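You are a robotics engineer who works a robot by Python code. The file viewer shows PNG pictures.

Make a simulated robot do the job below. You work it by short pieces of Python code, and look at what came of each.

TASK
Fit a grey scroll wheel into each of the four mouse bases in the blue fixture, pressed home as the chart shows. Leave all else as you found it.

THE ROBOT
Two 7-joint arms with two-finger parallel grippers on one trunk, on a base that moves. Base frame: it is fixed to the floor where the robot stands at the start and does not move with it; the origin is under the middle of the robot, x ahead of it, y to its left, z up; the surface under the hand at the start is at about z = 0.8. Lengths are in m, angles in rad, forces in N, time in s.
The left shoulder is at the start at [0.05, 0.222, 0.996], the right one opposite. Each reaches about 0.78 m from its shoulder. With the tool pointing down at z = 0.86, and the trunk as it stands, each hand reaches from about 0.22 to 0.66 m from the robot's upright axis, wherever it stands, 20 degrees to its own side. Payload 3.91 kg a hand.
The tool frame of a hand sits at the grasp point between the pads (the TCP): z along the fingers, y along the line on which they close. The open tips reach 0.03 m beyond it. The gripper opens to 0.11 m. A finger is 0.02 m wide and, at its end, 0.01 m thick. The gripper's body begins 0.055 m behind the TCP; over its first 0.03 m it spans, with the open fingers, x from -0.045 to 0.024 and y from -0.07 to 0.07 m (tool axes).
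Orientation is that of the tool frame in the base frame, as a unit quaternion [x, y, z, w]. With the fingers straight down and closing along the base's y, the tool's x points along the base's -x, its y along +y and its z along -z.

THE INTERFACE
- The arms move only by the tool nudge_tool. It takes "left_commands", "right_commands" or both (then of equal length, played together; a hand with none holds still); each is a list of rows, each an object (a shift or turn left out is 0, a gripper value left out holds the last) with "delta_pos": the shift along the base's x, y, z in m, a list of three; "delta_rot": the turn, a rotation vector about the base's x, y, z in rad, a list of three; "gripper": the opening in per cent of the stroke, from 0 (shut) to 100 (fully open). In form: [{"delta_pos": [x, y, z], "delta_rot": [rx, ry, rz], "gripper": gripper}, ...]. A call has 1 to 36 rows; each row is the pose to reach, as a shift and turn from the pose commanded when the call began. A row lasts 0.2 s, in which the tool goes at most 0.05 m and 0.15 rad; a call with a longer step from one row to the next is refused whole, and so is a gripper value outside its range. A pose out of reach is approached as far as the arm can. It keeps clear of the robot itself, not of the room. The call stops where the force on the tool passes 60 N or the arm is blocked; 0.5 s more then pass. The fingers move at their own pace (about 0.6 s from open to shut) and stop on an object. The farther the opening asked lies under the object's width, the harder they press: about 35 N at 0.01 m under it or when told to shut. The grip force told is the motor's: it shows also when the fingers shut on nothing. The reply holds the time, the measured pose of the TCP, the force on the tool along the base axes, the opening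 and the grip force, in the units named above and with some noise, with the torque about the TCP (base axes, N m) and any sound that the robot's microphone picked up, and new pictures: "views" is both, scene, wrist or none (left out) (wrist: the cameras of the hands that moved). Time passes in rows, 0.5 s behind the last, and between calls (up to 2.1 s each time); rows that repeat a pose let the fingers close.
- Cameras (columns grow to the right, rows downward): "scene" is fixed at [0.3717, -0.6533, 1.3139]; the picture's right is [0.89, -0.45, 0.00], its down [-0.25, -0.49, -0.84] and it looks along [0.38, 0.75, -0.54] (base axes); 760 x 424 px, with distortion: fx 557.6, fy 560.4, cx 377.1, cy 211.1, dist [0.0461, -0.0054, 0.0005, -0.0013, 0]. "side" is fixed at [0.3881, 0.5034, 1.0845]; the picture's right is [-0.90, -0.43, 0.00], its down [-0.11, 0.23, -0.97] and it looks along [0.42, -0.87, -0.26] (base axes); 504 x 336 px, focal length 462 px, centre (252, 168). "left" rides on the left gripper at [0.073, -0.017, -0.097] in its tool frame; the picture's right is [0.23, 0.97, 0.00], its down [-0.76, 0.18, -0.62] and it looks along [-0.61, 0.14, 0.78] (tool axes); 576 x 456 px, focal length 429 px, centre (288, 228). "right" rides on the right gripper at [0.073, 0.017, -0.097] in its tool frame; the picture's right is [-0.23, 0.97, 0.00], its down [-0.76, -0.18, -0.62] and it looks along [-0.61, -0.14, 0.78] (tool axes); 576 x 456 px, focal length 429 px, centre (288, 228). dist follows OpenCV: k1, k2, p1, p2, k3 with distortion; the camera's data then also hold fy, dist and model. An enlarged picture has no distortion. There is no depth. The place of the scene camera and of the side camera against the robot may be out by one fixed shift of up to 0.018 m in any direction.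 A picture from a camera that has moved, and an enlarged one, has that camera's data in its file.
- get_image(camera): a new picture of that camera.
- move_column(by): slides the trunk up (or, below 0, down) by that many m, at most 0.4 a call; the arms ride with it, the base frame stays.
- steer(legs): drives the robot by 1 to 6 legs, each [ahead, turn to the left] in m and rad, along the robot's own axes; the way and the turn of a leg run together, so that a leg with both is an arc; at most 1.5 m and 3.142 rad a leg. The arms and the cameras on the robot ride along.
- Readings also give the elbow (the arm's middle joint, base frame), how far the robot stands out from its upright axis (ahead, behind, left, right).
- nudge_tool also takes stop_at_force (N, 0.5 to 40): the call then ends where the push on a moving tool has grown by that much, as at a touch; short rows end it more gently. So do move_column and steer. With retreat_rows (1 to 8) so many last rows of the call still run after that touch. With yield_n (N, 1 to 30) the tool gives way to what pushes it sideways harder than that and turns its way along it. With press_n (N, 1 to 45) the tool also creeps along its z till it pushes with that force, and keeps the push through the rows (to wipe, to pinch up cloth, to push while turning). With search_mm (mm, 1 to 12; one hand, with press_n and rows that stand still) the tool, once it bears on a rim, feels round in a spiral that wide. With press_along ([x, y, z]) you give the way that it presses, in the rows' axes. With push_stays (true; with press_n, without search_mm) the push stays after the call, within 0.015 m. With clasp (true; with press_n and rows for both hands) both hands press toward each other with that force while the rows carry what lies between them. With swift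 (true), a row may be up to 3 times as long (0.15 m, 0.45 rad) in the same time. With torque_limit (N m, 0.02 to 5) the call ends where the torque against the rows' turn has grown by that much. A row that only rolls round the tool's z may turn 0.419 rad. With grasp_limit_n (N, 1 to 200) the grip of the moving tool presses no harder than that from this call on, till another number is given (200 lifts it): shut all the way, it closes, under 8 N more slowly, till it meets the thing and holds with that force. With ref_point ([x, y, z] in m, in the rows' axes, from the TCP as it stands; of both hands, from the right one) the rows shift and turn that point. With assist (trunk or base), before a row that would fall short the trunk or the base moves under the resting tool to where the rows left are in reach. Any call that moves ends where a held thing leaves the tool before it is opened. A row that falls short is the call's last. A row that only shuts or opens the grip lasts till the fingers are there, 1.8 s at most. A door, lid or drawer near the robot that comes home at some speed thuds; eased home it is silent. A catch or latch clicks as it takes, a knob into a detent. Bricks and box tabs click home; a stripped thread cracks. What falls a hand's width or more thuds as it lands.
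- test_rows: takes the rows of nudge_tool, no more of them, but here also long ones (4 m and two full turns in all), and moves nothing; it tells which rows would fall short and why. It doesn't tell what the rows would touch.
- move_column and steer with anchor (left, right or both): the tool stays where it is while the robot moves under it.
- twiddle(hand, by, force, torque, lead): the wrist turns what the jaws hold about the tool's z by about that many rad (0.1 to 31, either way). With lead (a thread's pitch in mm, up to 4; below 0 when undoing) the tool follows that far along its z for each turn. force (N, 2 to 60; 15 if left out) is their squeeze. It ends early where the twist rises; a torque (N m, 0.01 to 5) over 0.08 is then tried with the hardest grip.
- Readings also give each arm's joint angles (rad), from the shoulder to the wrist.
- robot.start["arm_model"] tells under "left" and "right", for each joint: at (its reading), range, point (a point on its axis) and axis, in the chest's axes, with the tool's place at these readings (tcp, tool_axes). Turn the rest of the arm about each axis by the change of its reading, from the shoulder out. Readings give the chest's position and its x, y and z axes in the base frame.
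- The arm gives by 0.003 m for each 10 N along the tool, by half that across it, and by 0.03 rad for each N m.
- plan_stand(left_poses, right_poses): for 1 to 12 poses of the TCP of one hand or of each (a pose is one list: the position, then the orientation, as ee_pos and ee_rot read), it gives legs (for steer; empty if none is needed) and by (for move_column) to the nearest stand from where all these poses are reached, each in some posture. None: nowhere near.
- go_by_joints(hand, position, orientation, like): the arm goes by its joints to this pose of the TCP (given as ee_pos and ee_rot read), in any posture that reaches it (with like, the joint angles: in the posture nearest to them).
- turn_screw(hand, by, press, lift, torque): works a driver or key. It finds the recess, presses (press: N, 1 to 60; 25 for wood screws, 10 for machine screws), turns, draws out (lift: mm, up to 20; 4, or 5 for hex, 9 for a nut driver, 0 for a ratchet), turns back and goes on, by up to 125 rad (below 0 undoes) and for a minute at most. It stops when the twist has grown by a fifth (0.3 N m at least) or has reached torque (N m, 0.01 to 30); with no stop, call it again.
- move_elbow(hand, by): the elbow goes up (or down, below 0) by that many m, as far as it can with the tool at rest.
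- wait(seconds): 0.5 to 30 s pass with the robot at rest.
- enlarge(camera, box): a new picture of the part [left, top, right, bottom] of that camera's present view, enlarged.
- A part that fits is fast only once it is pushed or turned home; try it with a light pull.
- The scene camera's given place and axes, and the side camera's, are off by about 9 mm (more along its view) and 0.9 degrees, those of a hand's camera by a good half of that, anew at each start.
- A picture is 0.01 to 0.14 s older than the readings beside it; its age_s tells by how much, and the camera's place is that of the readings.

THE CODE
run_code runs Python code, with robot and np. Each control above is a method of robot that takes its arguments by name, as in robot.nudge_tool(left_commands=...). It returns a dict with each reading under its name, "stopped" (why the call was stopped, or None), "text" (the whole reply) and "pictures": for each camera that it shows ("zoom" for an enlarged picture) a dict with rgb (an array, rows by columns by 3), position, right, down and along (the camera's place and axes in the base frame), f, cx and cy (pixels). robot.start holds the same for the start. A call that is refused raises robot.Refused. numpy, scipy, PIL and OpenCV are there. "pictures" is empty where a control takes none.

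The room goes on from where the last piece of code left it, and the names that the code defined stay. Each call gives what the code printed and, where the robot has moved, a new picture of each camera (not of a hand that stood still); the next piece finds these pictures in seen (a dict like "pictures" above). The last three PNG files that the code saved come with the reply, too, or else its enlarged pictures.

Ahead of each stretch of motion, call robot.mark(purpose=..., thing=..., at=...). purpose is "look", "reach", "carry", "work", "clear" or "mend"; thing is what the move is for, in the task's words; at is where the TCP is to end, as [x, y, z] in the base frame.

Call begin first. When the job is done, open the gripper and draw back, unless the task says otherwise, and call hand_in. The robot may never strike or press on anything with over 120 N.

Request:
begin()

```text
The code runs in /workdir/runs/start0.
clock: 0.0
left_ee_pos: [0.4855, 0.1935, 0.9996]
left_ee_rot: [0.001, 1.0, -0.001, 0.0]
left_ft_force: [-0.6, -0.6, 0.5]
left_wrist_torque: [-0.02, -0.02, 0.02]
left_gripper_width: 0.1103
left_gripper_force: 0.1
left_joint angles: [1.815, 0.6, -1.295, 1.388, 1.709, -2.011, 0.845]
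left_elbow: [0.2975, 0.3737, 1.0611]
right_ee_pos: [0.487, -0.2023, 1.0055]
right_ee_rot: [0.0, 1.0, 0.0, 0.0]
right_ft_force: [0.4, -0.6, -0.1]
right_wrist_torque: [0.01, 0.0, -0.01]
right_gripper_width: 0.11
right_gripper_force: 0.1
right_joint angles: [1.845, 0.609, -1.321, 1.361, -1.419, 2.011, -2.328]
right_elbow: [0.2945, -0.3783, 1.0704]
trunk travel left (down, up): [-0.238, 0.244]
robot x, y, heading: [0.0018, -0.0019, -0.002]
stands out: [0.535, 0.293, 0.445, 0.446]
chest position: [-0.0002, -0.0003, 0.9959]
chest axes: [[1.0, 0.0, 0.0], [0.0, 1.0, 0.0], [0.0, 0.0, 1.0]]
at 0 s; pictures: scene, right, left, side
```

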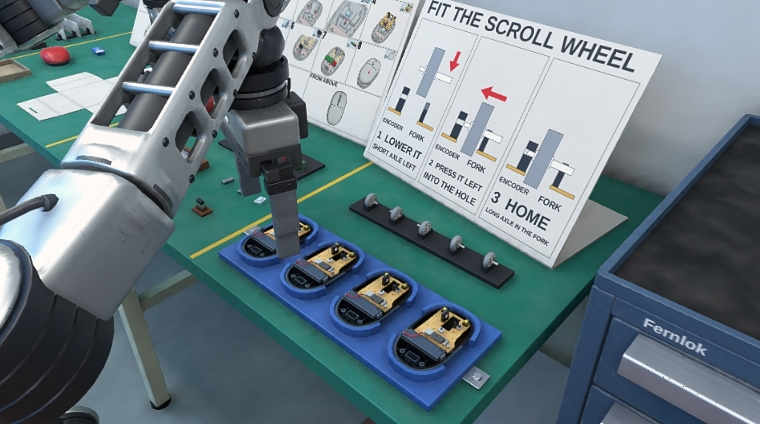

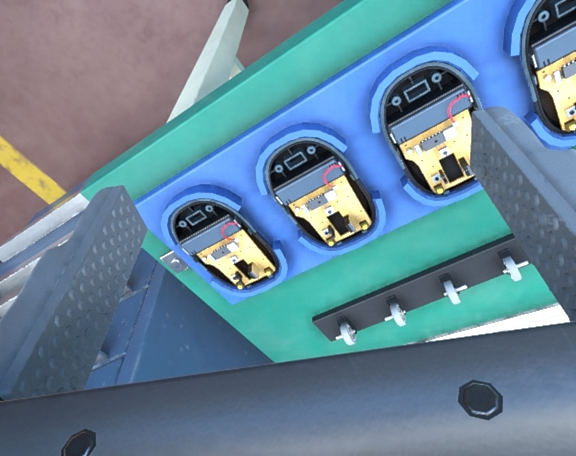

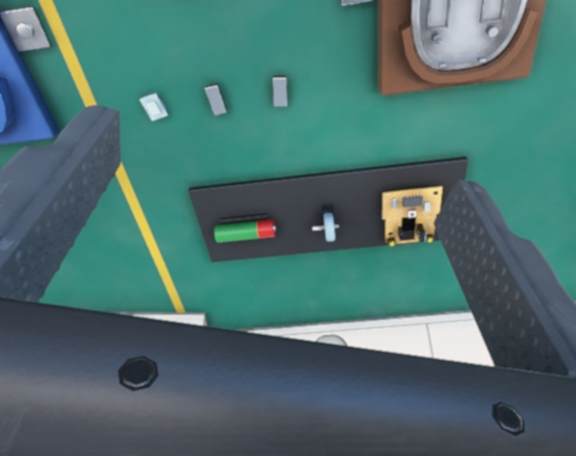

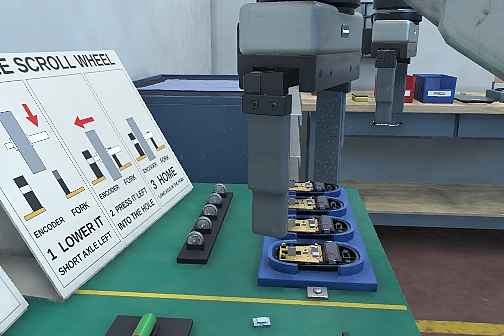

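```python
from PIL import Image
import cv2, json
def save(p,name):
    Image.fromarray(np.asarray(p['rgb']).astype(np.uint8)).save(name)
print(robot.start.keys())
for k,p in robot.start['pictures'].items():
    print(k,{a:(b if a!='rgb' else b.shape) for a,b in p.items()})
r=robot.enlarge(camera='scene',box=[360,0,680,270]); save(r['pictures']['zoom'],'a.png'); print(r['text'])
r=robot.enlarge(camera='scene',box=[340,180,520,290]); save(r['pictures']['zoom'],'b.png')
r=robot.enlarge(camera='scene',box=[370,280,500,390]); save(r['pictures']['zoom'],'c.png')
```

```text
dict_keys(['stopped', 'text', 'clock', 'left_ee_pos', 'left_ee_rot', 'left_ft_force', 'left_wrist_torque', 'left_gripper_width', 'left_gripper_force', 'left_joint angles', 'left_elbow', 'right_ee_pos', 'right_ee_rot', 'right_ft_force', 'right_wrist_torque', 'right_gripper_width', 'right_gripper_force', 'right_joint angles', 'right_elbow', 'trunk travel left (down, up)', 'robot x, y, heading', 'stands out', 'chest position', 'chest axes', 'pictures', 'arm_model'])
scene {'position': array([ 0.3717, -0.6533,  1.3139]), 'right': array([ 0.8921, -0.4518,  0.    ]), 'down': array([-0.2459, -0.4857, -0.8388]), 'along': array([ 0.3789,  0.7484, -0.5444]), 'f': 557.6, 'cx': 377.1, 'cy': 211.1, 'fy': 560.4, 'dist': array([ 0.0461, -0.0054,  0.0005, -0.0013,  0.    ]), 'model': 'radial', 'age_s': 0.061, 'rgb': (424, 760, 3)}
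right {'position': array([ 0.4146, -0.1852,  1.1028]), 'right': array([2.257e-01, 9.742e-01, 7.000e-04]), 'down': array([ 0.7613, -0.1768,  0.6238]), 'along': array([ 0.6078, -0.1403, -0.7816]), 'f': 428.8, 'cx': 288.0, 'cy': 228.0, 'age_s': 0.051, 'rgb': (456, 576, 3)}
left {'position': array([0.4121, 0.1771, 1.0961]), 'right': array([-2.269e-01,  9.739e-01,  2.000e-04]), 'down': array([0.7614, 0.1773, 0.6235]), 'along': array([ 0.6073,  0.1416, -0.7818]), 'f': 428.8, 'cx': 288.0, 'cy': 228.0, 'age_s': 0.043, 'rgb': (456, 576, 3)}
side {'position': array([0.3881, 0.5034, 1.0845]), 'right': array([-0.9018, -0.4321,  0.    ]), 'down': array([-0.1115,  0.2327, -0.9661]), 'along': array([ 0.4175, -0.8713, -0.258 ]), 'f': 461.6, 'cx': 252.0, 'cy': 168.0, 'age_s': 0.073, 'rgb': (336, 504, 3)}
1.58 times; it has an f, cx and cy of its own
at 0 s; pictures: a.png, b.png, c.png
```

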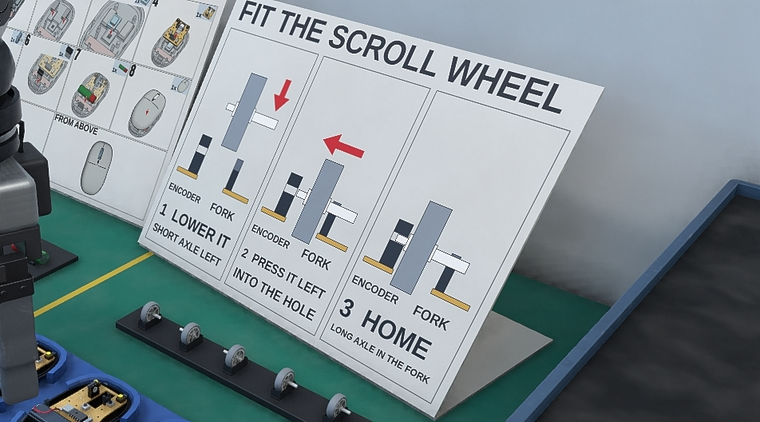

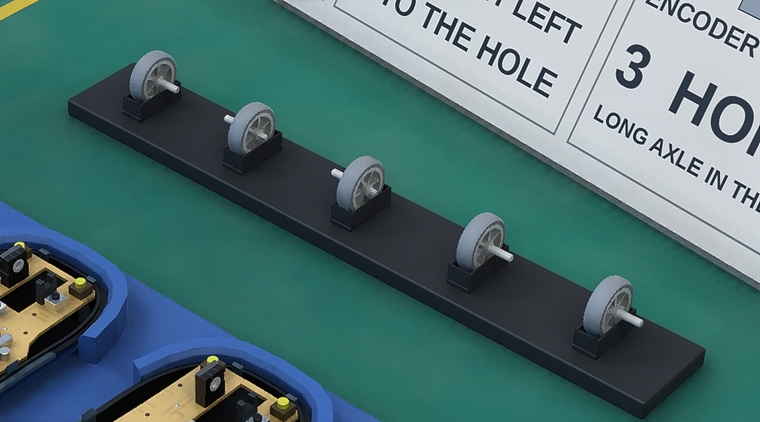

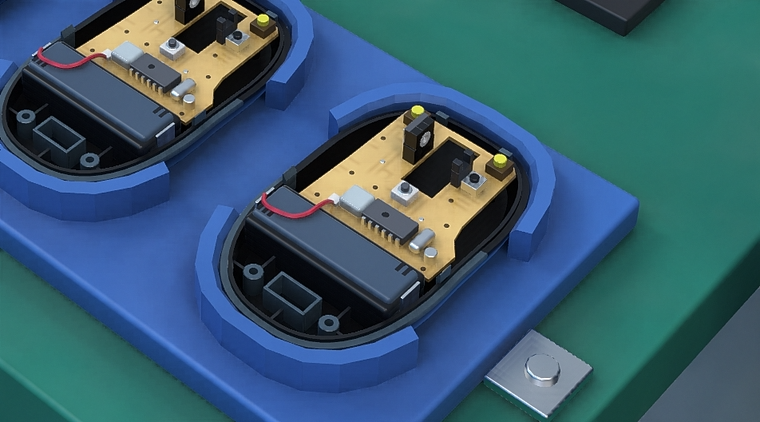

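```python
def zoom(cam,box,name=None):
    r=robot.enlarge(camera=cam,box=[int(round(b)) for b in box]); p=r['pictures']['zoom']
    if name: save(p,name)
    return p
p=zoom('scene',[380,35,490,140],'a.png'); print({a:(b if a!='rgb' else b.shape) for a,b in p.items()})
p=zoom('scene',[420,80,540,175],'b.png')
p=zoom('scene',[480,115,600,215],'c.png')
```

```text
{'position': array([ 0.3717, -0.6533,  1.3139]), 'right': array([ 0.8921, -0.4518,  0.    ]), 'down': array([-0.2459, -0.4857, -0.8388]), 'along': array([ 0.3789,  0.7484, -0.5444]), 'f': 2261.4, 'cx': 145.5, 'cy': 707.7, 'age_s': 0.061, 'rgb': (422, 760, 3)}
at 0 s; pictures: a.png, b.png, c.png
```

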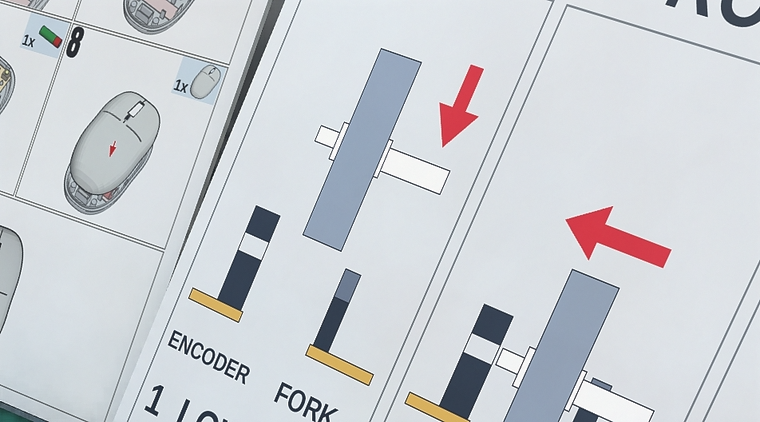

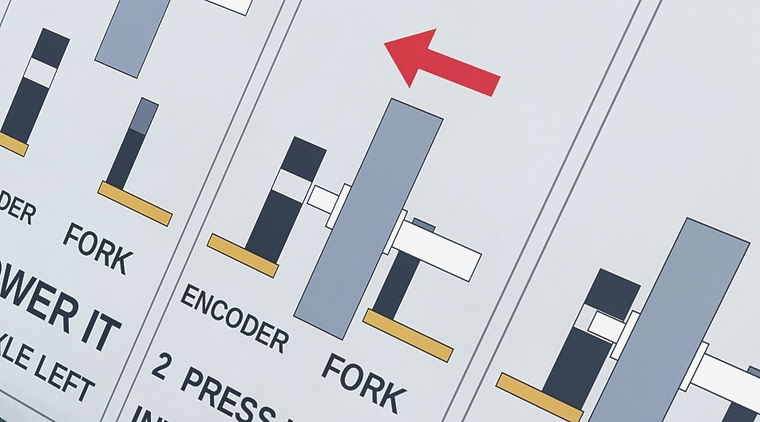

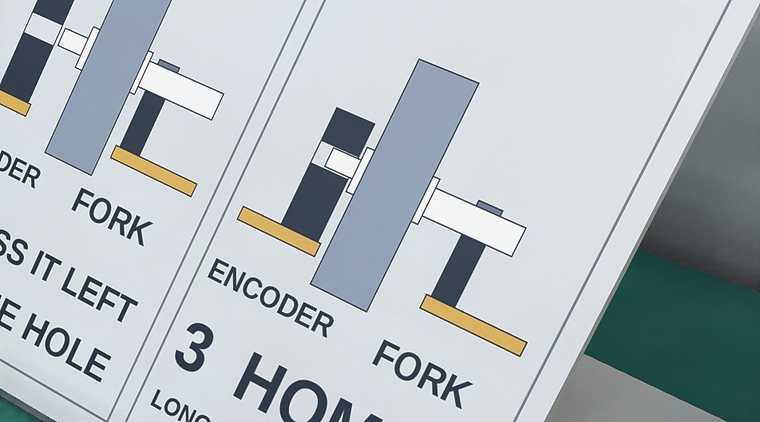

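```python
p=zoom('right',[300,230,550,370],'a.png'); print({a:(b if a!='rgb' else b.shape) for a,b in p.items()})
p=zoom('right',[280,165,390,255],'b.png')
p=zoom('right',[385,115,495,205],'c.png')
```

```text
{'position': array([ 0.4146, -0.1852,  1.1028]), 'right': array([2.257e-01, 9.742e-01, 7.000e-04]), 'down': array([ 0.7613, -0.1768,  0.6238]), 'along': array([ 0.6078, -0.1403, -0.7816]), 'f': 988.0, 'cx': -27.6, 'cy': 62.1, 'age_s': 0.051, 'rgb': (456, 576, 3)}
at 0 s; pictures: a.png, b.png, c.png
```

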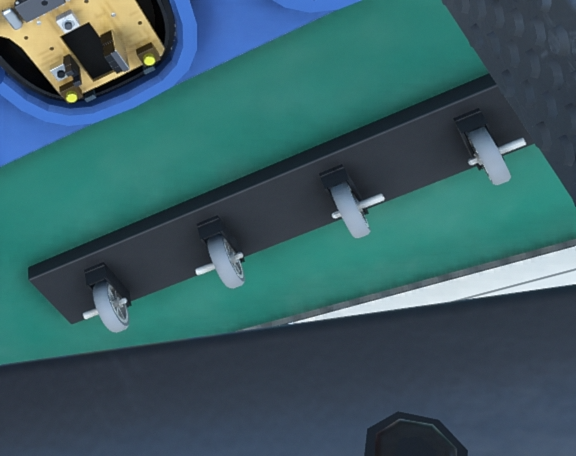

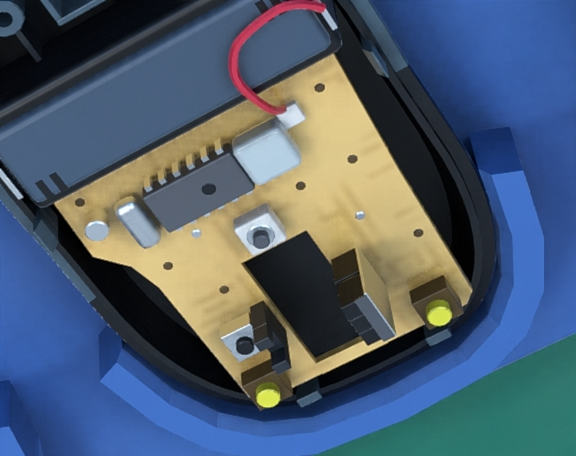

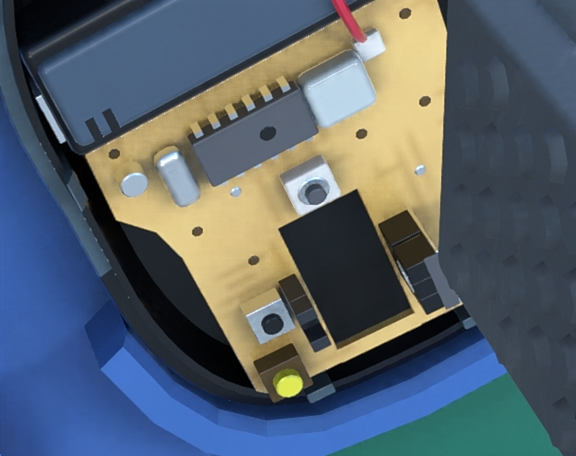

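```python
p=zoom('side',[165,175,255,270],'a.png'); print({a:(b if a!='rgb' else b.shape) for a,b in p.items()})
p=zoom('side',[270,220,360,280],'b.png')
p=zoom('left',[290,170,450,270],'c.png')
```

```text
{'position': array([0.3881, 0.5034, 1.0845]), 'right': array([-0.9018, -0.4321,  0.    ]), 'down': array([-0.1115,  0.2327, -0.9661]), 'along': array([ 0.4175, -0.8713, -0.258 ]), 'f': 1632.5, 'cx': 400.5, 'cy': -24.8, 'age_s': 0.073, 'rgb': (336, 504, 3)}
at 0 s; pictures: a.png, b.png, c.png
```

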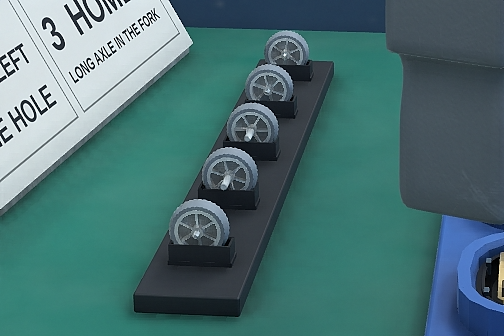

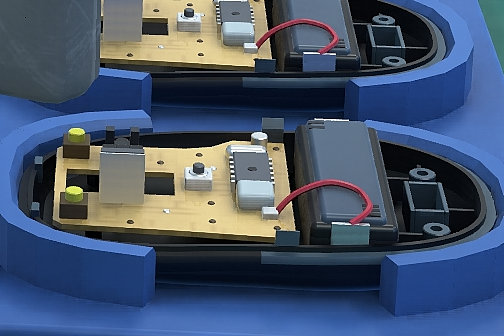

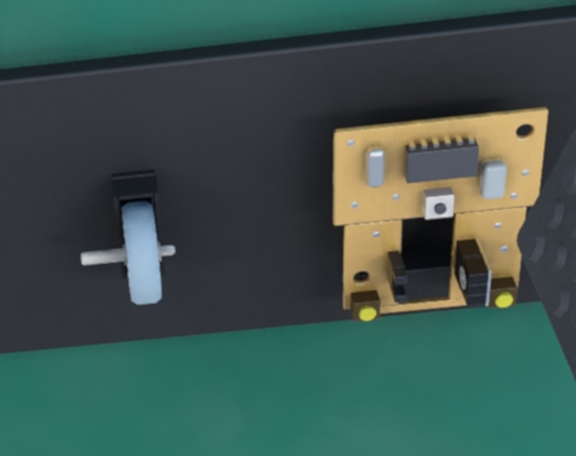

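```python
from scipy.spatial.transform import Rotation as Rot
from scipy.optimize import least_squares
from scipy import ndimage as ndi
np.set_printoptions(precision=4,suppress=True,linewidth=160)
def camR(p): return np.stack([p['right'],p['down'],p['along']],1)
def ray(p,u,v):
    d=camR(p)@np.array([(u-p['cx'])/p['f'],(v-p['cy'])/p.get('fy',p['f']),1.0]); return np.array(p['position']),d/np.linalg.norm(d)
def proj(p,X):
    c=(np.asarray(X)-p['position'])@camR(p); return np.stack([p['cx']+p['f']*c[...,0]/c[...,2],p['cy']+p.get('fy',p['f'])*c[...,1]/c[...,2]],-1)
def tri(rays):
    A=np.zeros((3,3));b=np.zeros(3)
    for o,d in rays:
        M=np.eye(3)-np.outer(d,d);A+=M;b+=M@o
    X=np.linalg.solve(A,b)
    return X,[np.linalg.norm(np.cross(X-o,d)) for o,d in rays]
def onz(p,u,v,z):
    o,d=ray(p,u,v); return o+d*(z-o[2])/d[2]
def yellow(p,minA=20):
    a=p['rgb'].astype(float); m=(a[...,1]>150)&(a[...,1]-a[...,2]>90)&(a[...,1]>a[...,0]-12)
    m=ndi.binary_opening(m)
    l,n=ndi.label(m); out=[]
    for i in range(1,n+1):
        yy,xx=np.nonzero(l==i)
        if len(xx)>=minA: out.append((xx.mean(),yy.mean(),len(xx)))
    return out
S=robot.start['pictures']
zs=zoom('scene',[230,200,490,350],'a.png'); zr=zoom('right',[150,60,576,330],'b.png'); zd=zoom('side',[255,170,385,280],'c.png')
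for p in (zs,zr,zd): print(np.array(yellow(p,5)))
for i in range(3):
    r=robot.get_image(camera='right'); print(r['pictures']['right']['position'],r['text'],r.keys())
```

```text
[[226.8333  73.2083  24.    ]
 [356.5    150.      26.    ]
 [452.5    207.       8.    ]
 [505.     238.      31.    ]
 [618.2973 305.3243  37.    ]
 [678.7609 341.0435  46.    ]]
[[571.5319 136.0638  47.    ]
 [392.     222.5     34.    ]
 [290.5    271.      26.    ]
 [244.5    293.      26.    ]
 [159.3333 333.875   24.    ]
 [121.     351.5     16.    ]]
[[140.2143 224.3571  14.    ]
 [139.     256.5     24.    ]]
[ 0.4146 -0.1852  1.1028] taken dict_keys(['stopped', 'text', 'taken', 'pictures'])
[ 0.4146 -0.1852  1.1028] taken dict_keys(['stopped', 'text', 'taken', 'pictures'])
[ 0.4146 -0.1852  1.1028] taken dict_keys(['stopped', 'text', 'taken', 'pictures'])
at 0 s; pictures: a.png, b.png, c.png
```

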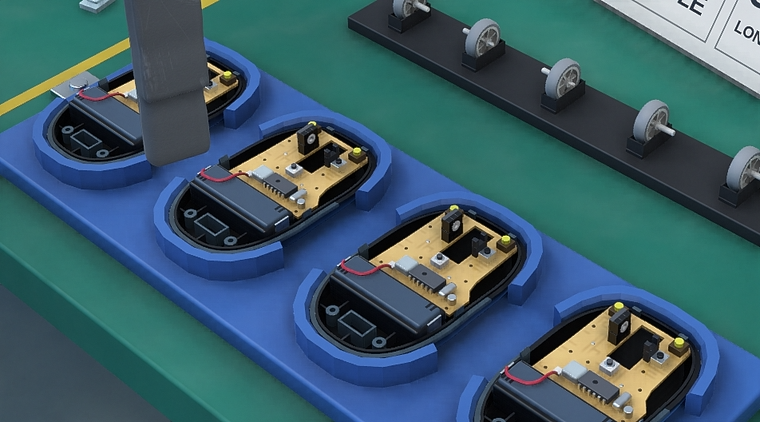

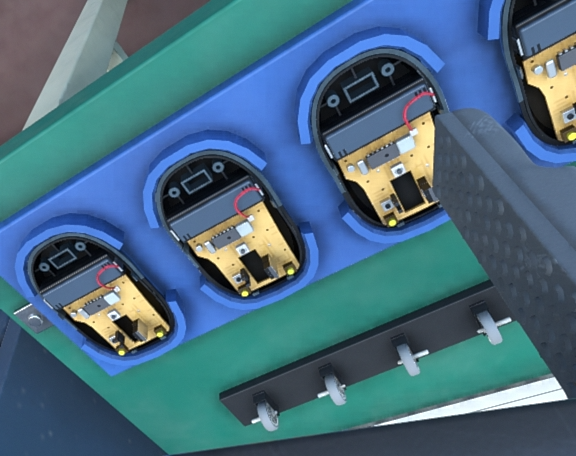

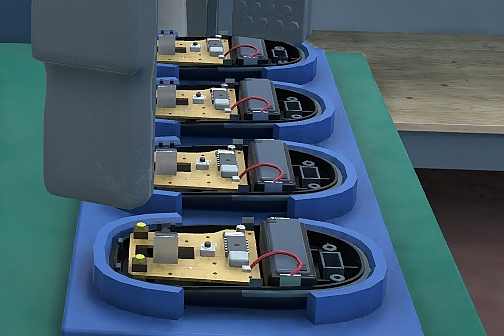

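```python
ys=yellow(zs,5); yr=yellow(zr,5); yd=yellow(zd,5)
for a,b in zip(ys,yr):
    print(tri([ray(zs,*a[:2]),ray(zr,*b[:2])]))
print(tri([ray(zd,*yd[0][:2]),ray(zr,*yr[0][:2])]))
print(tri([ray(zd,*yd[0][:2]),ray(zs,*ys[0][:2])]))
wc=[(371,201),(397,213),(425,228),(457,243),(489,260)]
ZW=[zoom('scene',[u-63,v-35,u+63,v+35]) for u,v in wc]
tiles=[cv2.resize(p['rgb'][211-100:211+100,380-100:380+100],None,fx=2.5,fy=2.5,interpolation=cv2.INTER_CUBIC) for p in ZW]
tiles.append(np.zeros_like(tiles[0]))
Image.fromarray(np.vstack([np.hstack(tiles[:3]),np.hstack(tiles[3:])])).save('a.png')
wd=[(195,240),(204,225),(210,211),(215,200),(220,190)]
ZD=[zoom('side',[u-42,v-28,u+42,v+28]) for u,v in wd]
tiles=[cv2.resize(p['rgb'][168-70:168+70,252-70:252+70],None,fx=3,fy=3,interpolation=cv2.INTER_CUBIC) for p in ZD]
tiles.append(np.zeros_like(tiles[0]))
Image.fromarray(np.vstack([np.hstack(tiles[:3]),np.hstack(tiles[3:])])).save('b.png')
print(robot.start['arm_model']['right'])
```

```text
(array([ 0.5643, -0.0475,  0.8759]), [np.float64(0.007145802431736914), np.float64(0.007145802431737012)])
(array([ 0.5998, -0.1204,  0.8662]), [np.float64(0.007302558932512425), np.float64(0.007302558932512257)])
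(array([ 0.6224, -0.173 ,  0.8623]), [np.float64(0.007348169437058473), np.float64(0.0073481694370587025)])
(array([ 0.6341, -0.1999,  0.8602]), [np.float64(0.007405490520660268), np.float64(0.007405490520660385)])
(array([ 0.657 , -0.2554,  0.8572]), [np.float64(0.007349317816772436), np.float64(0.0073493178167723106)])
(array([ 0.6683, -0.2831,  0.8557]), [np.float64(0.0075748786616184295), np.float64(0.007574878661618316)])
(array([ 0.5902, -0.0219,  0.829 ]), [np.float64(0.00425444488203038), np.float64(0.004254444882030298)])
(array([0.5851, 0.0032, 0.8439]), [np.float64(0.001237114342966397), np.float64(0.0012371143429665617)])
{'at': [1.84516, 0.60912, -1.32209, 1.36101, -1.41948, 2.00992, -2.32792], 'range': [[-1.15192, 2.96706], [-0.40143, 2.56563], [-2.56563, 2.56563], [0.03491, 2.51327], [-2.86234, 2.86234], [-2.00713, 2.00713], [-3.00197, 3.00197]], 'point': [[0.05, -0.1578, 0.0], [0.05, -0.2222, 0.0], [0.1205, -0.2733, 0.0198], [0.2943, -0.3766, 0.0739], [0.365, -0.3305, 0.1158], [0.4867, -0.2015, 0.199], [0.4867, -0.2016, 0.144]], 'axis': [[0.0, -1.0, 0.0], [0.271, 0.0, -0.9626], [0.7894, -0.5722, 0.2223], [-0.3982, -0.2019, 0.8948], [0.6213, 0.6583, 0.425], [-0.7271, 0.6865, -0.0003], [0.0001, -0.0003, -1.0]], 'slides': [False, False, False, False, False, False, False], 'tcp': [0.4867, -0.2016, 0.009], 'tool_axes': [[-1.0, -0.0005, -0.0001], [-0.0005, 1.0, -0.0003], [0.0001, -0.0003, -1.0]]}
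at 0 s; pictures: a.png, b.png
```

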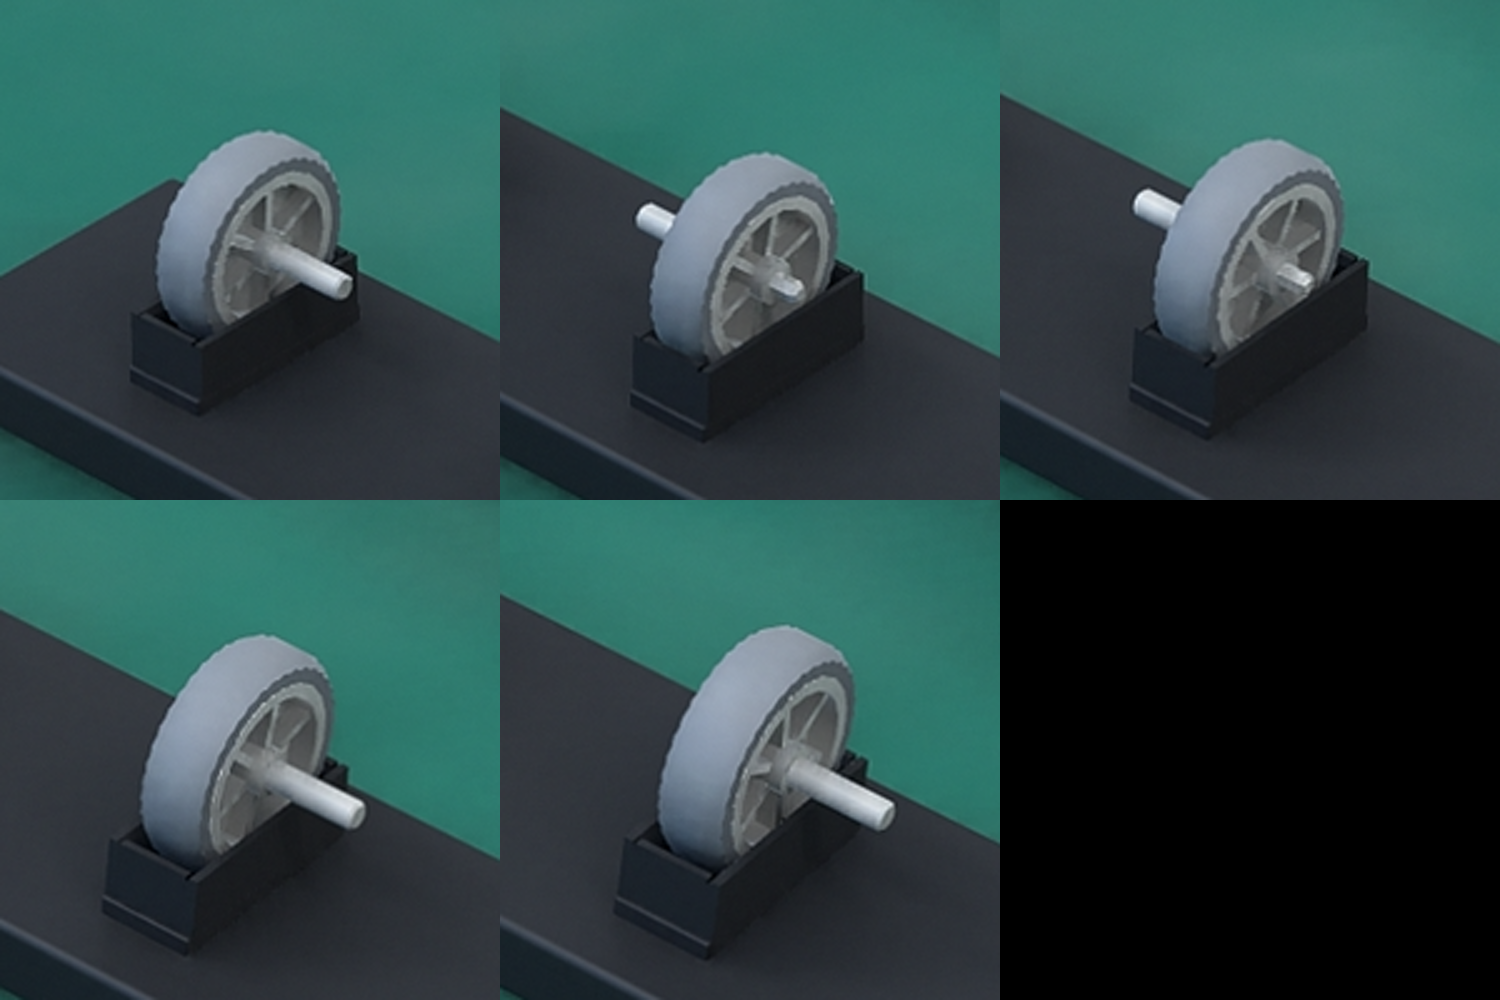

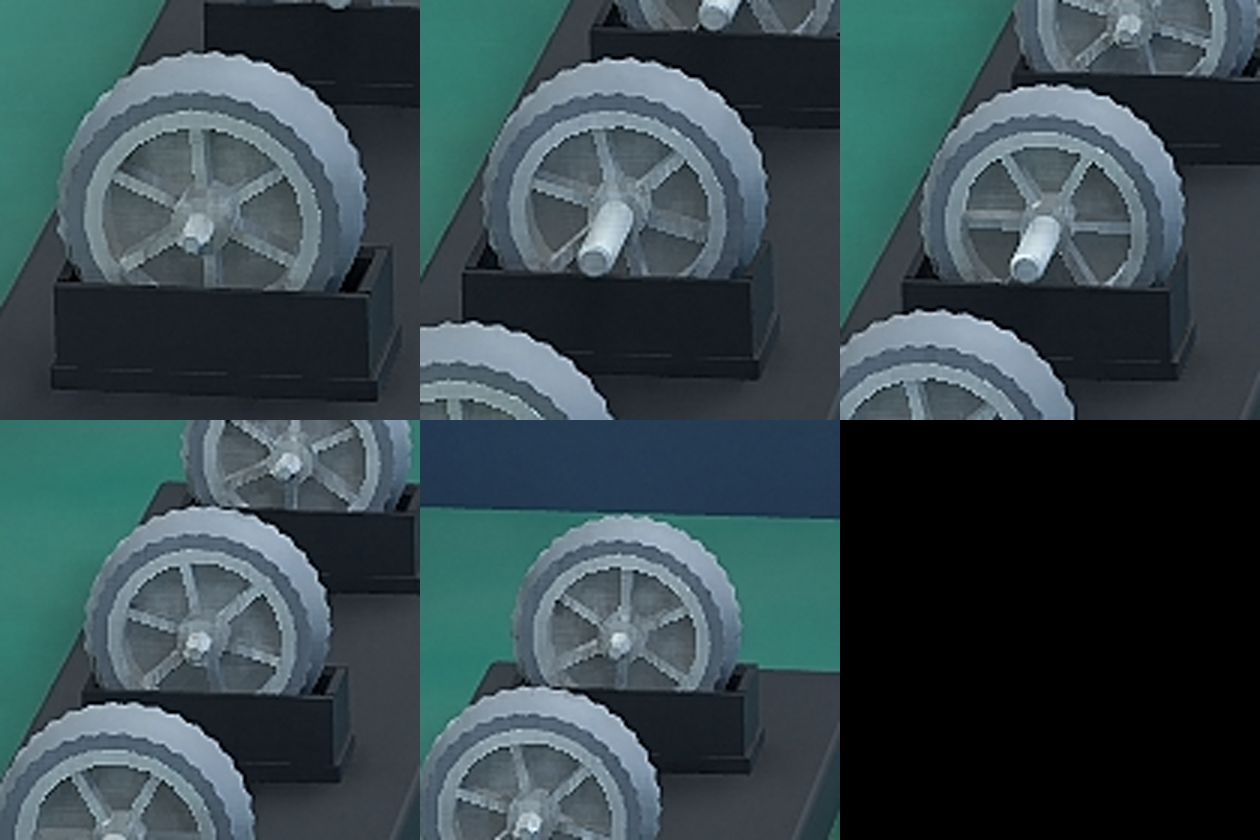

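```python
def grid(p,name,k=2,step=50,crop=None,pts=None):
    a=p['rgb']; x0,y0=0,0
    if crop is not None:
        x0,y0,x1,y1=[int(c) for c in crop]; x0=max(x0,0); y0=max(y0,0); a=a[y0:y1,x0:x1]
    b=cv2.resize(a,None,fx=k,fy=k,interpolation=cv2.INTER_CUBIC).copy()
    H,W=a.shape[:2]
    for x in range(-(-x0//step)*step,x0+W,step):
        X=int((x-x0+.5)*k); cv2.line(b,(X,0),(X,8),(255,0,0),1); cv2.putText(b,str(x),(X+2,18),0,0.4,(255,0,0),1)
        for y in range(-(-y0//step)*step,y0+H,step):
            Y=int((y-y0+.5)*k); cv2.circle(b,(X,Y),1,(255,0,0),-1)
    for y in range(-(-y0//step)*step,y0+H,step):
        Y=int((y-y0+.5)*k); cv2.line(b,(0,Y),(8,Y),(255,0,0),1); cv2.putText(b,str(y),(10,Y+4),0,0.4,(255,0,0),1)
    if pts is not None:
        for u,v in pts:
            cv2.drawMarker(b,(int(round((u-x0+.5)*k-.5)),int(round((v-y0+.5)*k-.5))),(255,0,255),cv2.MARKER_CROSS,7,1)
    if name: Image.fromarray(b).save(name)
    return b
fs=zoom('scene',[0,0,760,424]); grid(fs,'a.png')
grid(S['side'],'b.png',k=3)
grid(S['right'],'c.png',k=2)
print({a:(b if a!='rgb' else b.shape) for a,b in fs.items()})
```

```text
{'position': array([ 0.3717, -0.6533,  1.3139]), 'right': array([ 0.8921, -0.4518,  0.    ]), 'down': array([-0.2459, -0.4857, -0.8388]), 'along': array([ 0.3789,  0.7484, -0.5444]), 'f': 560.7, 'cx': 377.2, 'cy': 209.9, 'age_s': 0.061, 'rgb': (422, 760, 3)}
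at 0 s; pictures: a.png, b.png, c.png
```

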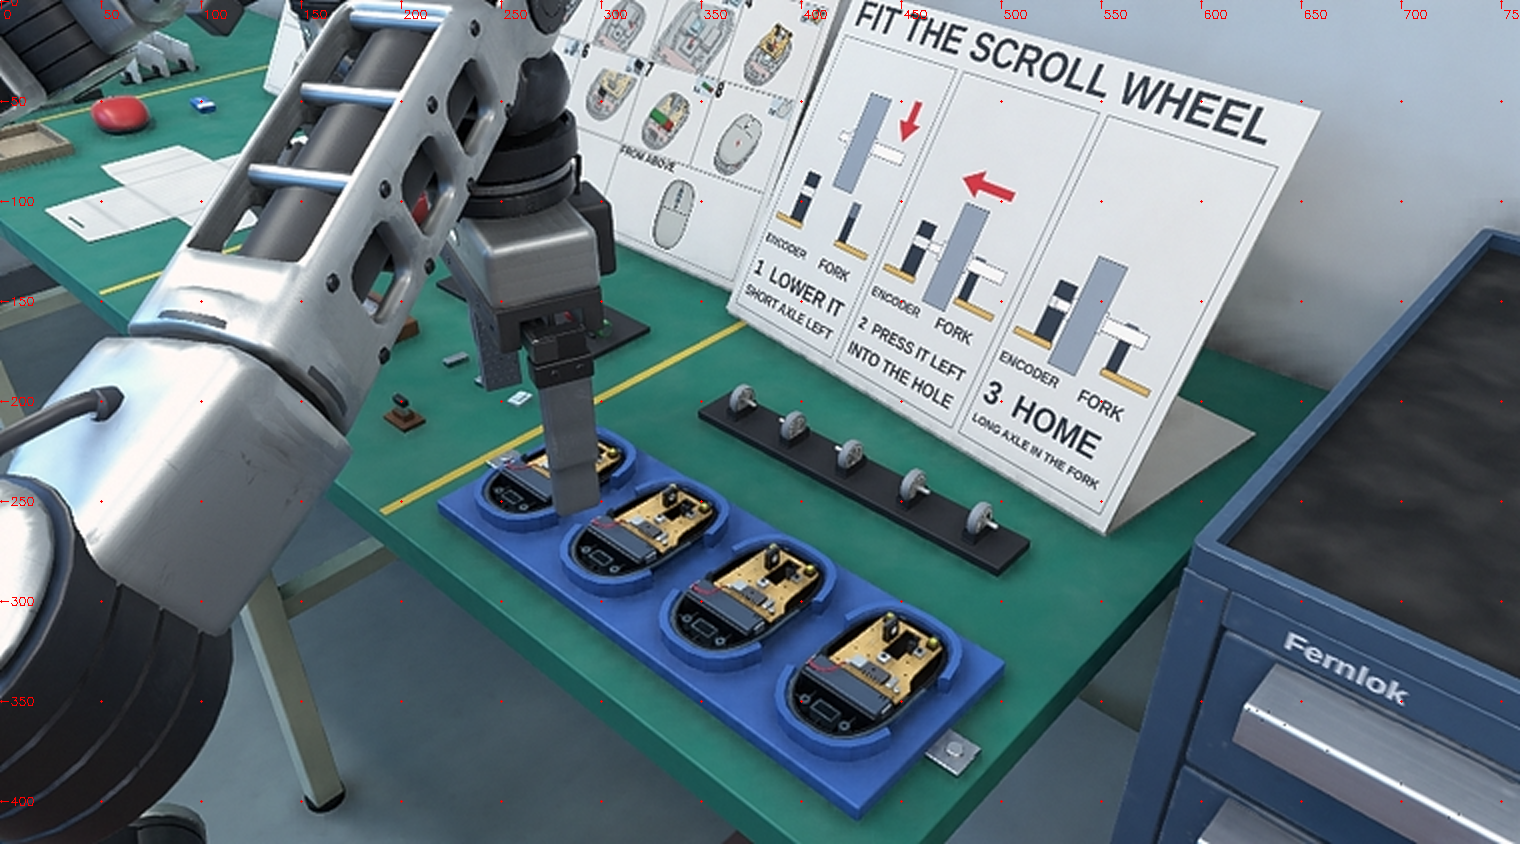

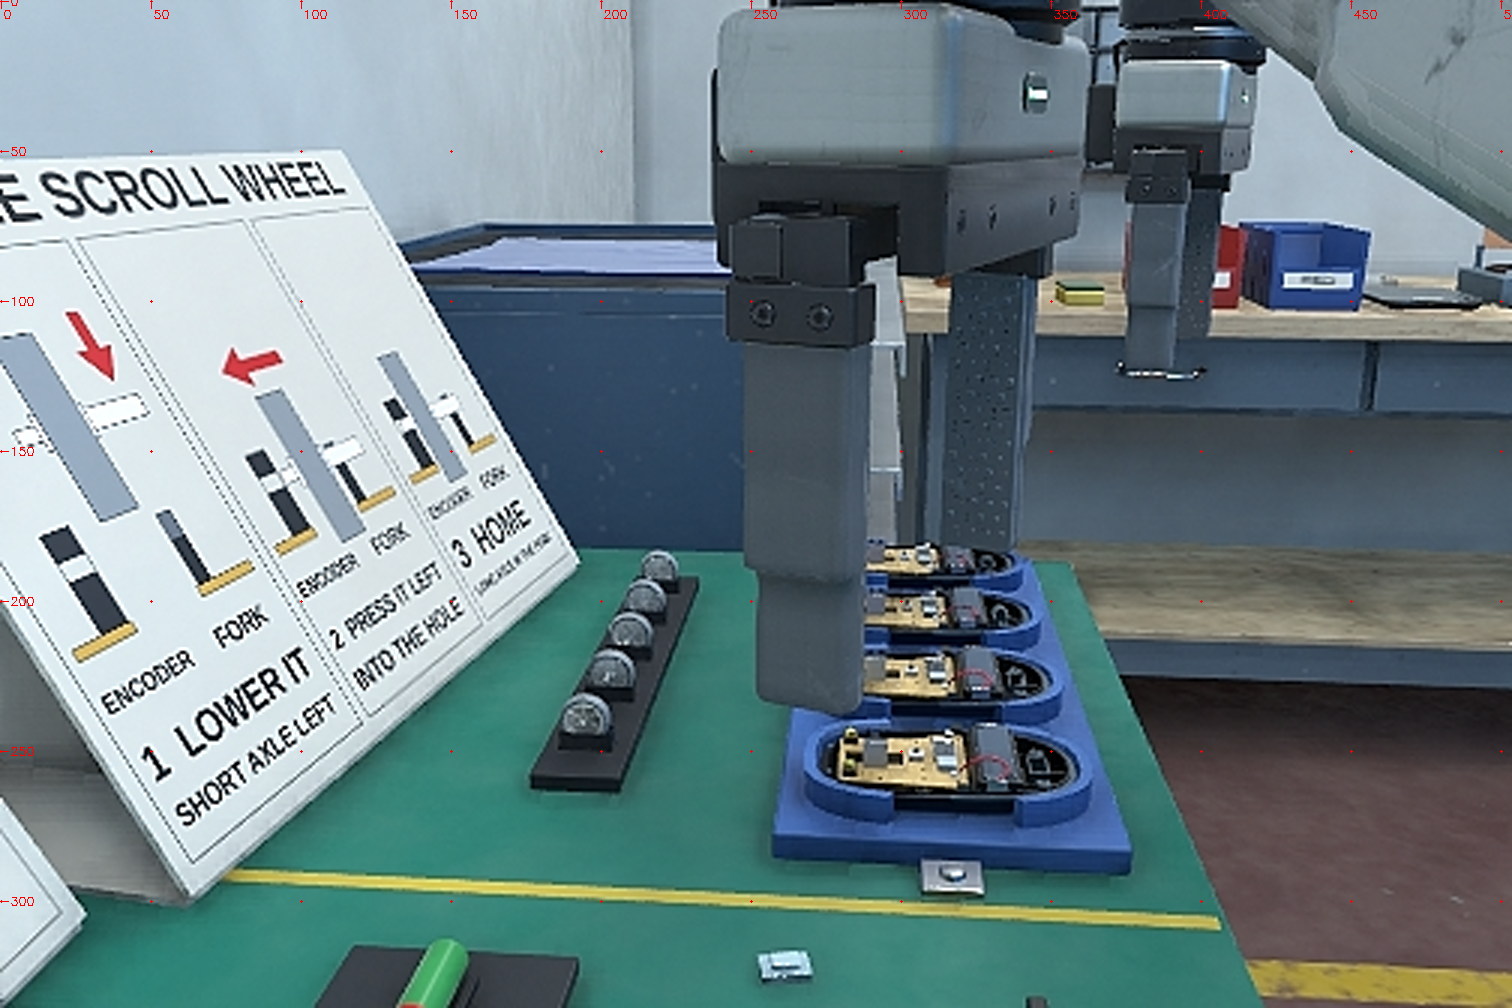

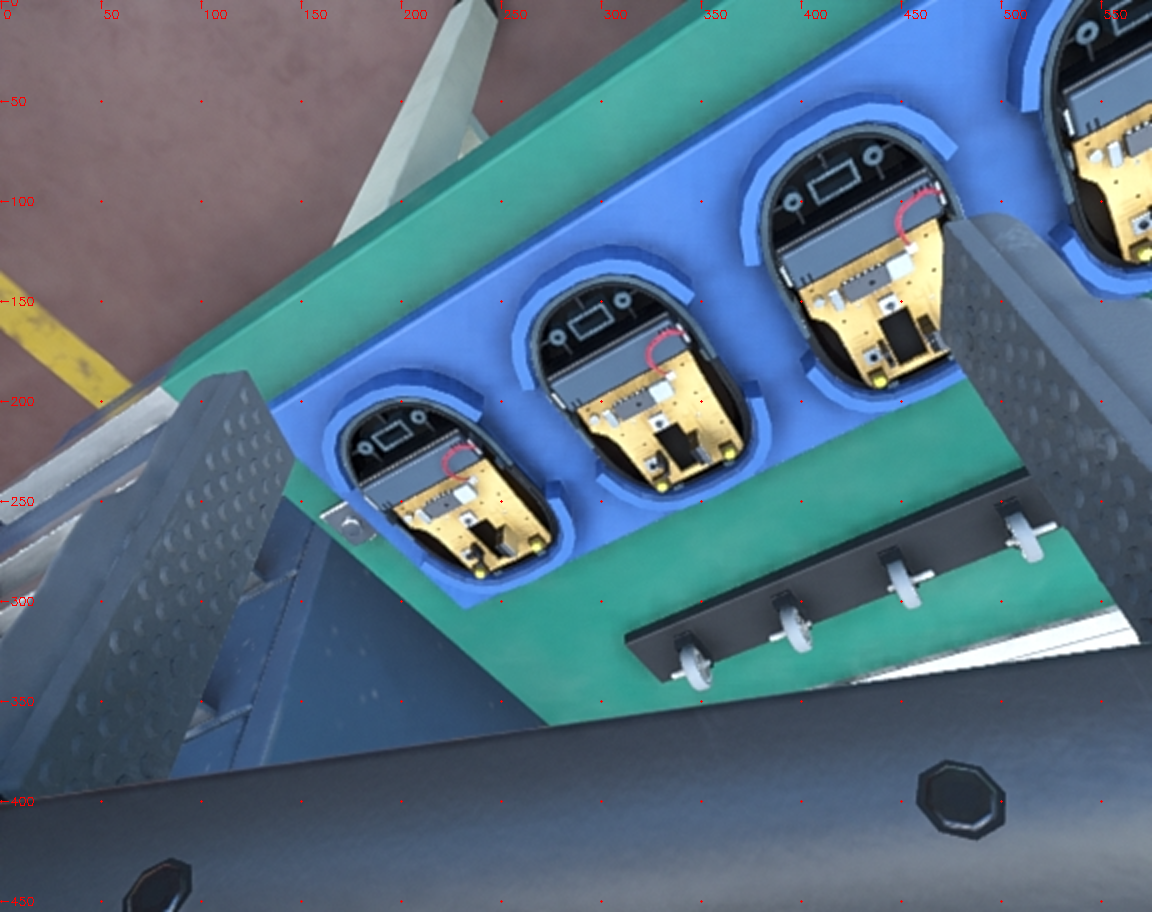

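```python
def px(X,Y,k): return (X/k-.5+.5/k,Y/k-.5+.5/k)
obs=[]
def add(cam,p,k,d):
    for n,(X,Y) in d.items(): obs.append((cam,p,n,px(X,Y,k)))
add('scene',fs,2,dict(rNL=(698,413),rNR=(998,567),rFR=(1030,541),w4=(927,490),w5=(997,524),w2=(781,420),w3=(836,447),w1=(754,404),cR=(954,748),cL=(505,457),fNL=(438,502),fNR=(858,806),fFR=(1005,661),hBL=(726,306),hBR=(1102,528),hTR=(1322,111),tape=(381,512),sm=(519,398),pFR=(650,327),tRm=(578,510)))
add('side',S['side'],3,dict(rNL=(620,777),rFL=(529,775),rNR=(699,577),cL=(953,872),fNL=(1132,852),fFL=(772,835),hBL=(186,893),hBR=(579,560),hTR=(342,150),tape=(1219,924),sm=(785,962),pNR=(578,958),pFR=(354,945),tLp=(810,707),tRp=(1152,372)))
add('right',S['right'],2,dict(rNR=(626,643),rFR=(662,683),w5=(673,677),w4=(772,639),w3=(933,573),w2=(1056,525),cR=(351,528),fFR=(464,609)))
add('left',S['left'],1,dict(cL=(25,30),sm=(153,107),fFL=(55,137),pNR=(190,190),pFR=(212,261)))
for n,a,b in zip(['y1R','y2R','y3L','y3R','y4L','y4R'],ys,yr):
    if n!='y3L': obs.append(('scene',zs,n,a[:2]))
    obs.append(('right',zr,n,b[:2]))
obs.append(('side',zd,'y1R',yd[0][:2]));obs.append(('side',zd,'y1L',yd[1][:2]))
obs.append(('side',ZD[1],'w2',(182+(594-420)/3,98+263/3)));obs.append(('side',ZD[2],'w3',(182+(1024-840)/3,98+269/3)))
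known=dict(tRm=[0.487,-0.2673,0.9755],tRp=[0.487,-0.1373,0.9755],tLp=[0.4855,0.2585,0.9696])
names=sorted({o[2] for o in obs}); cams=['scene','side','right','left']
X0=[]
for n in names:
    os_=[o for o in obs if o[2]==n]
    X0.append(known[n] if n in known else tri([ray(o[1],*o[3]) for o in os_])[0] if len(os_)>1 else onz(os_[0][1],*os_[0][3],0.83))
def corr(p,c):
    q=dict(p); R=Rot.from_rotvec(c[3:]).as_matrix(); q['position']=p['position']+c[:3]
    for a in('right','down','along'): q[a]=R@p[a]
    return q
def res(x):
    C=x[:24].reshape(4,6); X=dict(zip(names,x[24:].reshape(-1,3))); r=[]
    for cam,p,n,uv in obs: r+=list((proj(corr(p,C[cams.index(cam)]),X[n])-uv)/0.7)
    for i in range(4): r+=list(C[i,:3]/(0.008 if i<2 else 0.003))+list(C[i,3:]/(0.01 if i<2 else 0.006))
    for n in known: r+=list((X[n]-known[n])/0.002)
    for g in 'rwcfyp':
        z=np.array([X[n][2] for n in names if n[0]==g]); r+=list((z-z.mean())/0.0003)
    return np.array(r)
s=least_squares(res,np.r_[np.zeros(24),np.ravel(X0)],loss='soft_l1')
C0=s.x[:24].reshape(4,6); P0=dict(zip(names,s.x[24:].reshape(-1,3))); print(s.cost); print(C0)
for n in names: print(n,P0[n])
fsc=corr(fs,C0[0]); zt=P0['tape'][2]
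for n,(X,Y,z) in dict(edge1=(330,492,zt),edge2=(800,820,zt),edgeR=(1100,665,zt),foot=(325,800,0),wheelbase=(180,830,0.2)).items(): print(n,onz(fsc,*px(X,Y,2),z))
print('foot',onz(corr(S['right'],C0[2]),238,2,0))
print('cab corner',tri([ray(fsc,*px(1197,540,2)),ray(corr(S['side'],C0[1]),*px(860,272,3))]))
```

```text
13.319117934881387
[[ 0.0038 -0.018  -0.0107 -0.0118  0.0116 -0.0031]
 [-0.0046 -0.0037 -0.0014  0.0039  0.0053 -0.0052]
 [ 0.001  -0.0011 -0.0039  0.0005  0.001   0.0002]
 [-0.0005  0.0012  0.0006  0.0035 -0.0029 -0.0035]]
cL [0.5192 0.0328 0.8054]
cR [ 0.6605 -0.351   0.8055]
fFL [0.5906 0.0452 0.8097]
fFR [ 0.7224 -0.3148  0.8098]
fNL [ 0.4586 -0.0043  0.8097]
fNR [ 0.5909 -0.362   0.8097]
hBL [0.7733 0.1733 0.8057]
hBR [ 0.8629 -0.2411  0.8058]
hTR [ 1.0124 -0.2113  1.0679]
pFR [0.6947 0.1714 0.8045]
pNR [0.6191 0.1447 0.8046]
rFL [0.7135 0.036  0.8057]
rFR [ 0.81   -0.2288  0.8057]
rNL [0.6752 0.0209 0.8057]
rNR [ 0.7731 -0.2416  0.8057]
sm [0.5545 0.1129 0.8028]
tLp [0.4852 0.2586 0.9691]
tRm [ 0.4874 -0.2666  0.9766]
tRp [ 0.4868 -0.1375  0.9764]
tape [0.4217 0.0168 0.7993]
w1 [ 0.71   -0.0089  0.8203]
w2 [ 0.7176 -0.0377  0.8202]
w3 [ 0.7372 -0.0898  0.8202]
w4 [ 0.7673 -0.1667  0.8203]
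w5 [ 0.7869 -0.2198  0.8203]
y1L [0.5742 0.0034 0.8265]
y1R [ 0.585  -0.0253  0.8267]
y2R [ 0.6181 -0.1144  0.8265]
y3L [ 0.6399 -0.174   0.8265]
y3R [ 0.6508 -0.2038  0.8265]
y4L [ 0.6728 -0.264   0.8265]
y4R [ 0.6835 -0.2935  0.8264]
edge1 [0.3928 0.0582 0.7993]
edge2 [ 0.5638 -0.3489  0.7993]
edgeR [ 0.779  -0.3358  0.7993]
foot [0.2918 0.4928 0.    ]
wheelbase [0.1496 0.348  0.2   ]
foot [ 0.5929 -0.3447  0.    ]
cab corner (array([ 0.7315, -0.4138,  0.9808]), [np.float64(0.005930366818583482), np.float64(0.005930366818583118)])
at 0 s; pictures: none, as the robot has not moved
```

```python
th=np.radians(20.1); F=np.array([np.cos(th),np.sin(th),0]); L=np.array([-np.sin(th),np.cos(th),0]); Z=np.array([0,0,1.])
R0=Rot.from_quat([0,1,0,0])
def Ryaw(a): return Rot.from_rotvec([0,0,a])*R0
RB=Ryaw(th-np.pi/2); RA=Ryaw(th+np.pi/2)
Wn=[np.array(w) for w in [(0.705,0.005),(0.723,-0.051),(0.742,-0.103),(0.762,-0.154),(0.782,-0.206)]]
Bn=[np.array(w) for w in [(0.57,-0.015),(0.603,-0.104),(0.636,-0.193),(0.669,-0.283)]]
poses=[[*w,z,*RB.as_quat()] for w in (Wn[0],Wn[4],Bn[0],Bn[3]) for z in (0.847,0.9)]+[[*Wn[1],0.847,*RA.as_quat()],[*Bn[1],0.855,*RA.as_quat()]]
r=robot.plan_stand(right_poses=[[float(a) for a in p] for p in poses]); print(r['text'])
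AM=robot.start['arm_model']['right']
def fk(q):
    T=np.eye(4); pts=[]
    for i in range(7):
        a=np.array(AM['axis'][i]);a=a/np.linalg.norm(a);p=np.array(AM['point'][i]);R=Rot.from_rotvec(a*(q[i]-AM['at'][i])).as_matrix()
        pts.append(T[:3,:3]@p+T[:3,3])
        M=np.eye(4);M[:3,:3]=R;M[:3,3]=p-R@p;T=T@M
    return T[:3,:3]@np.array(AM['tcp'])+T[:3,3],T[:3,:3]@np.array(AM['tool_axes']).T,np.array(pts)
for q4 in (0.035,0.3,0.5,0.8,1.0,1.36,1.8,2.2,2.5):
    q=list(AM['at']);q[3]=q4;_,_,pts=fk(q);print(q4,np.linalg.norm(pts[5]-pts[1]))
lo,hi=np.array(AM['range']).T
def ik(pos,R,base,q0,h=0.996):
    Rb=Rot.from_rotvec([0,0,base[2]]).as_matrix(); p=Rb.T@(np.array(pos)-[base[0],base[1],h]); Rt=Rb.T@R.as_matrix()
    def f(q):
        a,b,_=fk(q); return np.r_[(a-p)*100,Rot.from_matrix(b@Rt.T).as_rotvec()*30,(q-q0)[:6]*0.05]
    s=least_squares(f,np.clip(q0,lo+1e-3,hi-1e-3),bounds=(lo,hi)); return s.x,np.linalg.norm(s.fun[:6]),Rb@fk(s.x)[2][3]+[base[0],base[1],h]
for d,t in [(0.12,0.5),(0.15,0.5),(0.13,0.6),(0.17,0.35)]:
    base=(d*np.sin(t)/t,d*(1-np.cos(t))/t,t); print(d,t,base,'edge',0.387-np.dot(base[:2],F[:2]))
    q0=np.array(AM['at']);q0[6]=-1
    for w in (Wn[0],Wn[4],Bn[0],Bn[3]): print('  ',*ik([*w,0.85],RB,base,q0))
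```

```text
legs: [[0.225, 0.0], [0.0, 0.262]]
by: 0.0
0.035 0.5862127090309996
0.3 0.5850021425173724
0.5 0.5772917853494136
0.8 0.5549540670922849
1.0 0.533097987399227
1.36 0.48052052489515296
1.8 0.3953991182698553
2.2 0.30137232956680843
2.5 0.22277388275731622
0.12 0.5 (np.float64(0.11506212926500872), np.float64(0.029380185146310536), 0.5) edge 0.268849030319202
   [ 1.576   0.8829 -1.4332  1.4471 -1.585   1.7118 -0.8582] 6.802740625171516e-05 [ 0.5489 -0.2345  0.9998]
   [ 1.6071  1.1521 -1.4625  1.0836 -1.6242  1.7027 -1.4929] 5.1847658462001836e-05 [ 0.5139 -0.3065  1.0032]
   [ 1.5753  1.112  -1.4195  2.0732 -1.4937  1.7059 -0.4552] 0.00014599979910036464 [ 0.5204 -0.2965  0.9997]
   [ 1.6708  1.6322 -1.5215  1.635  -1.5673  1.72   -1.4188] 0.0001538156021325459 [ 0.4099 -0.4027  0.9972]
0.15 0.5 (np.float64(0.1438276615812609), np.float64(0.036725231432888174), 0.5) edge 0.23931128789900247
   [ 1.5714  0.9539 -1.4285  1.6041 -1.5656  1.7135 -0.7711] 9.1024974270286e-05 [ 0.5704 -0.247   0.999 ]
   [ 1.6063  1.2659 -1.4668  1.2716 -1.6014  1.7056 -1.4175] 8.269596467611223e-05 [ 0.5224 -0.3263  1.0019]
   [ 1.5824  1.1536 -1.4178  2.1911 -1.4712  1.701  -0.3773] 0.00015893409046819056 [ 0.5425 -0.2996  1.0007]
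   [ 1.6972  1.7287 -1.5343  1.7527 -1.5611  1.7331 -1.3973] 0.00017155516734079115 [ 0.413  -0.4079  0.9933]
0.13 0.6 (np.float64(0.12233920256892433), np.float64(0.03784395010290303), 0.6) edge 0.25910651772739596
   [ 1.579   1.0958 -1.4387  1.6051 -1.5622  1.71   -0.8116] 0.00010386897091132192 [ 0.5603 -0.2415  0.9999]
   [ 1.6226  1.373  -1.4809  1.2211 -1.6097  1.7065 -1.4758] 8.668260631543442e-05 [ 0.5159 -0.311   1.0018]
   [ 1.6092  1.3161 -1.4465  2.197  -1.4677  1.6957 -0.4337] 0.00017409347900288762 [ 0.5265 -0.2978  1.0021]
   [ 1.726   1.8345 -1.5401  1.699  -1.5881  1.7551 -1.4594] 0.00017500857940118408 [ 0.4066 -0.3913  0.9876]
0.17 0.35 (np.float64(0.16655036362121925), np.float64(0.02944753947413026), 0.35) edge 0.22047357841705179
   [ 1.5709  0.7132 -1.4272  1.5321 -1.5762  1.7144 -0.7532] 6.385742152938381e-05 [ 0.575  -0.2494  0.9989]
   [ 1.5907  1.055  -1.4488  1.2638 -1.6037  1.7065 -1.3645] 6.201445022232172e-05 [ 0.5292 -0.3399  1.0017]
   [ 1.5589  0.8965 -1.3964  2.127  -1.4894  1.7148 -0.3359] 0.00013151305466107012 [ 0.5542 -0.3     0.9971]
   [ 1.6441  1.5231 -1.5027  1.7765 -1.5383  1.7085 -1.3159] 0.00015727236935825733 [ 0.4232 -0.4289  0.9999]
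at 0 s; pictures: scene, side
```

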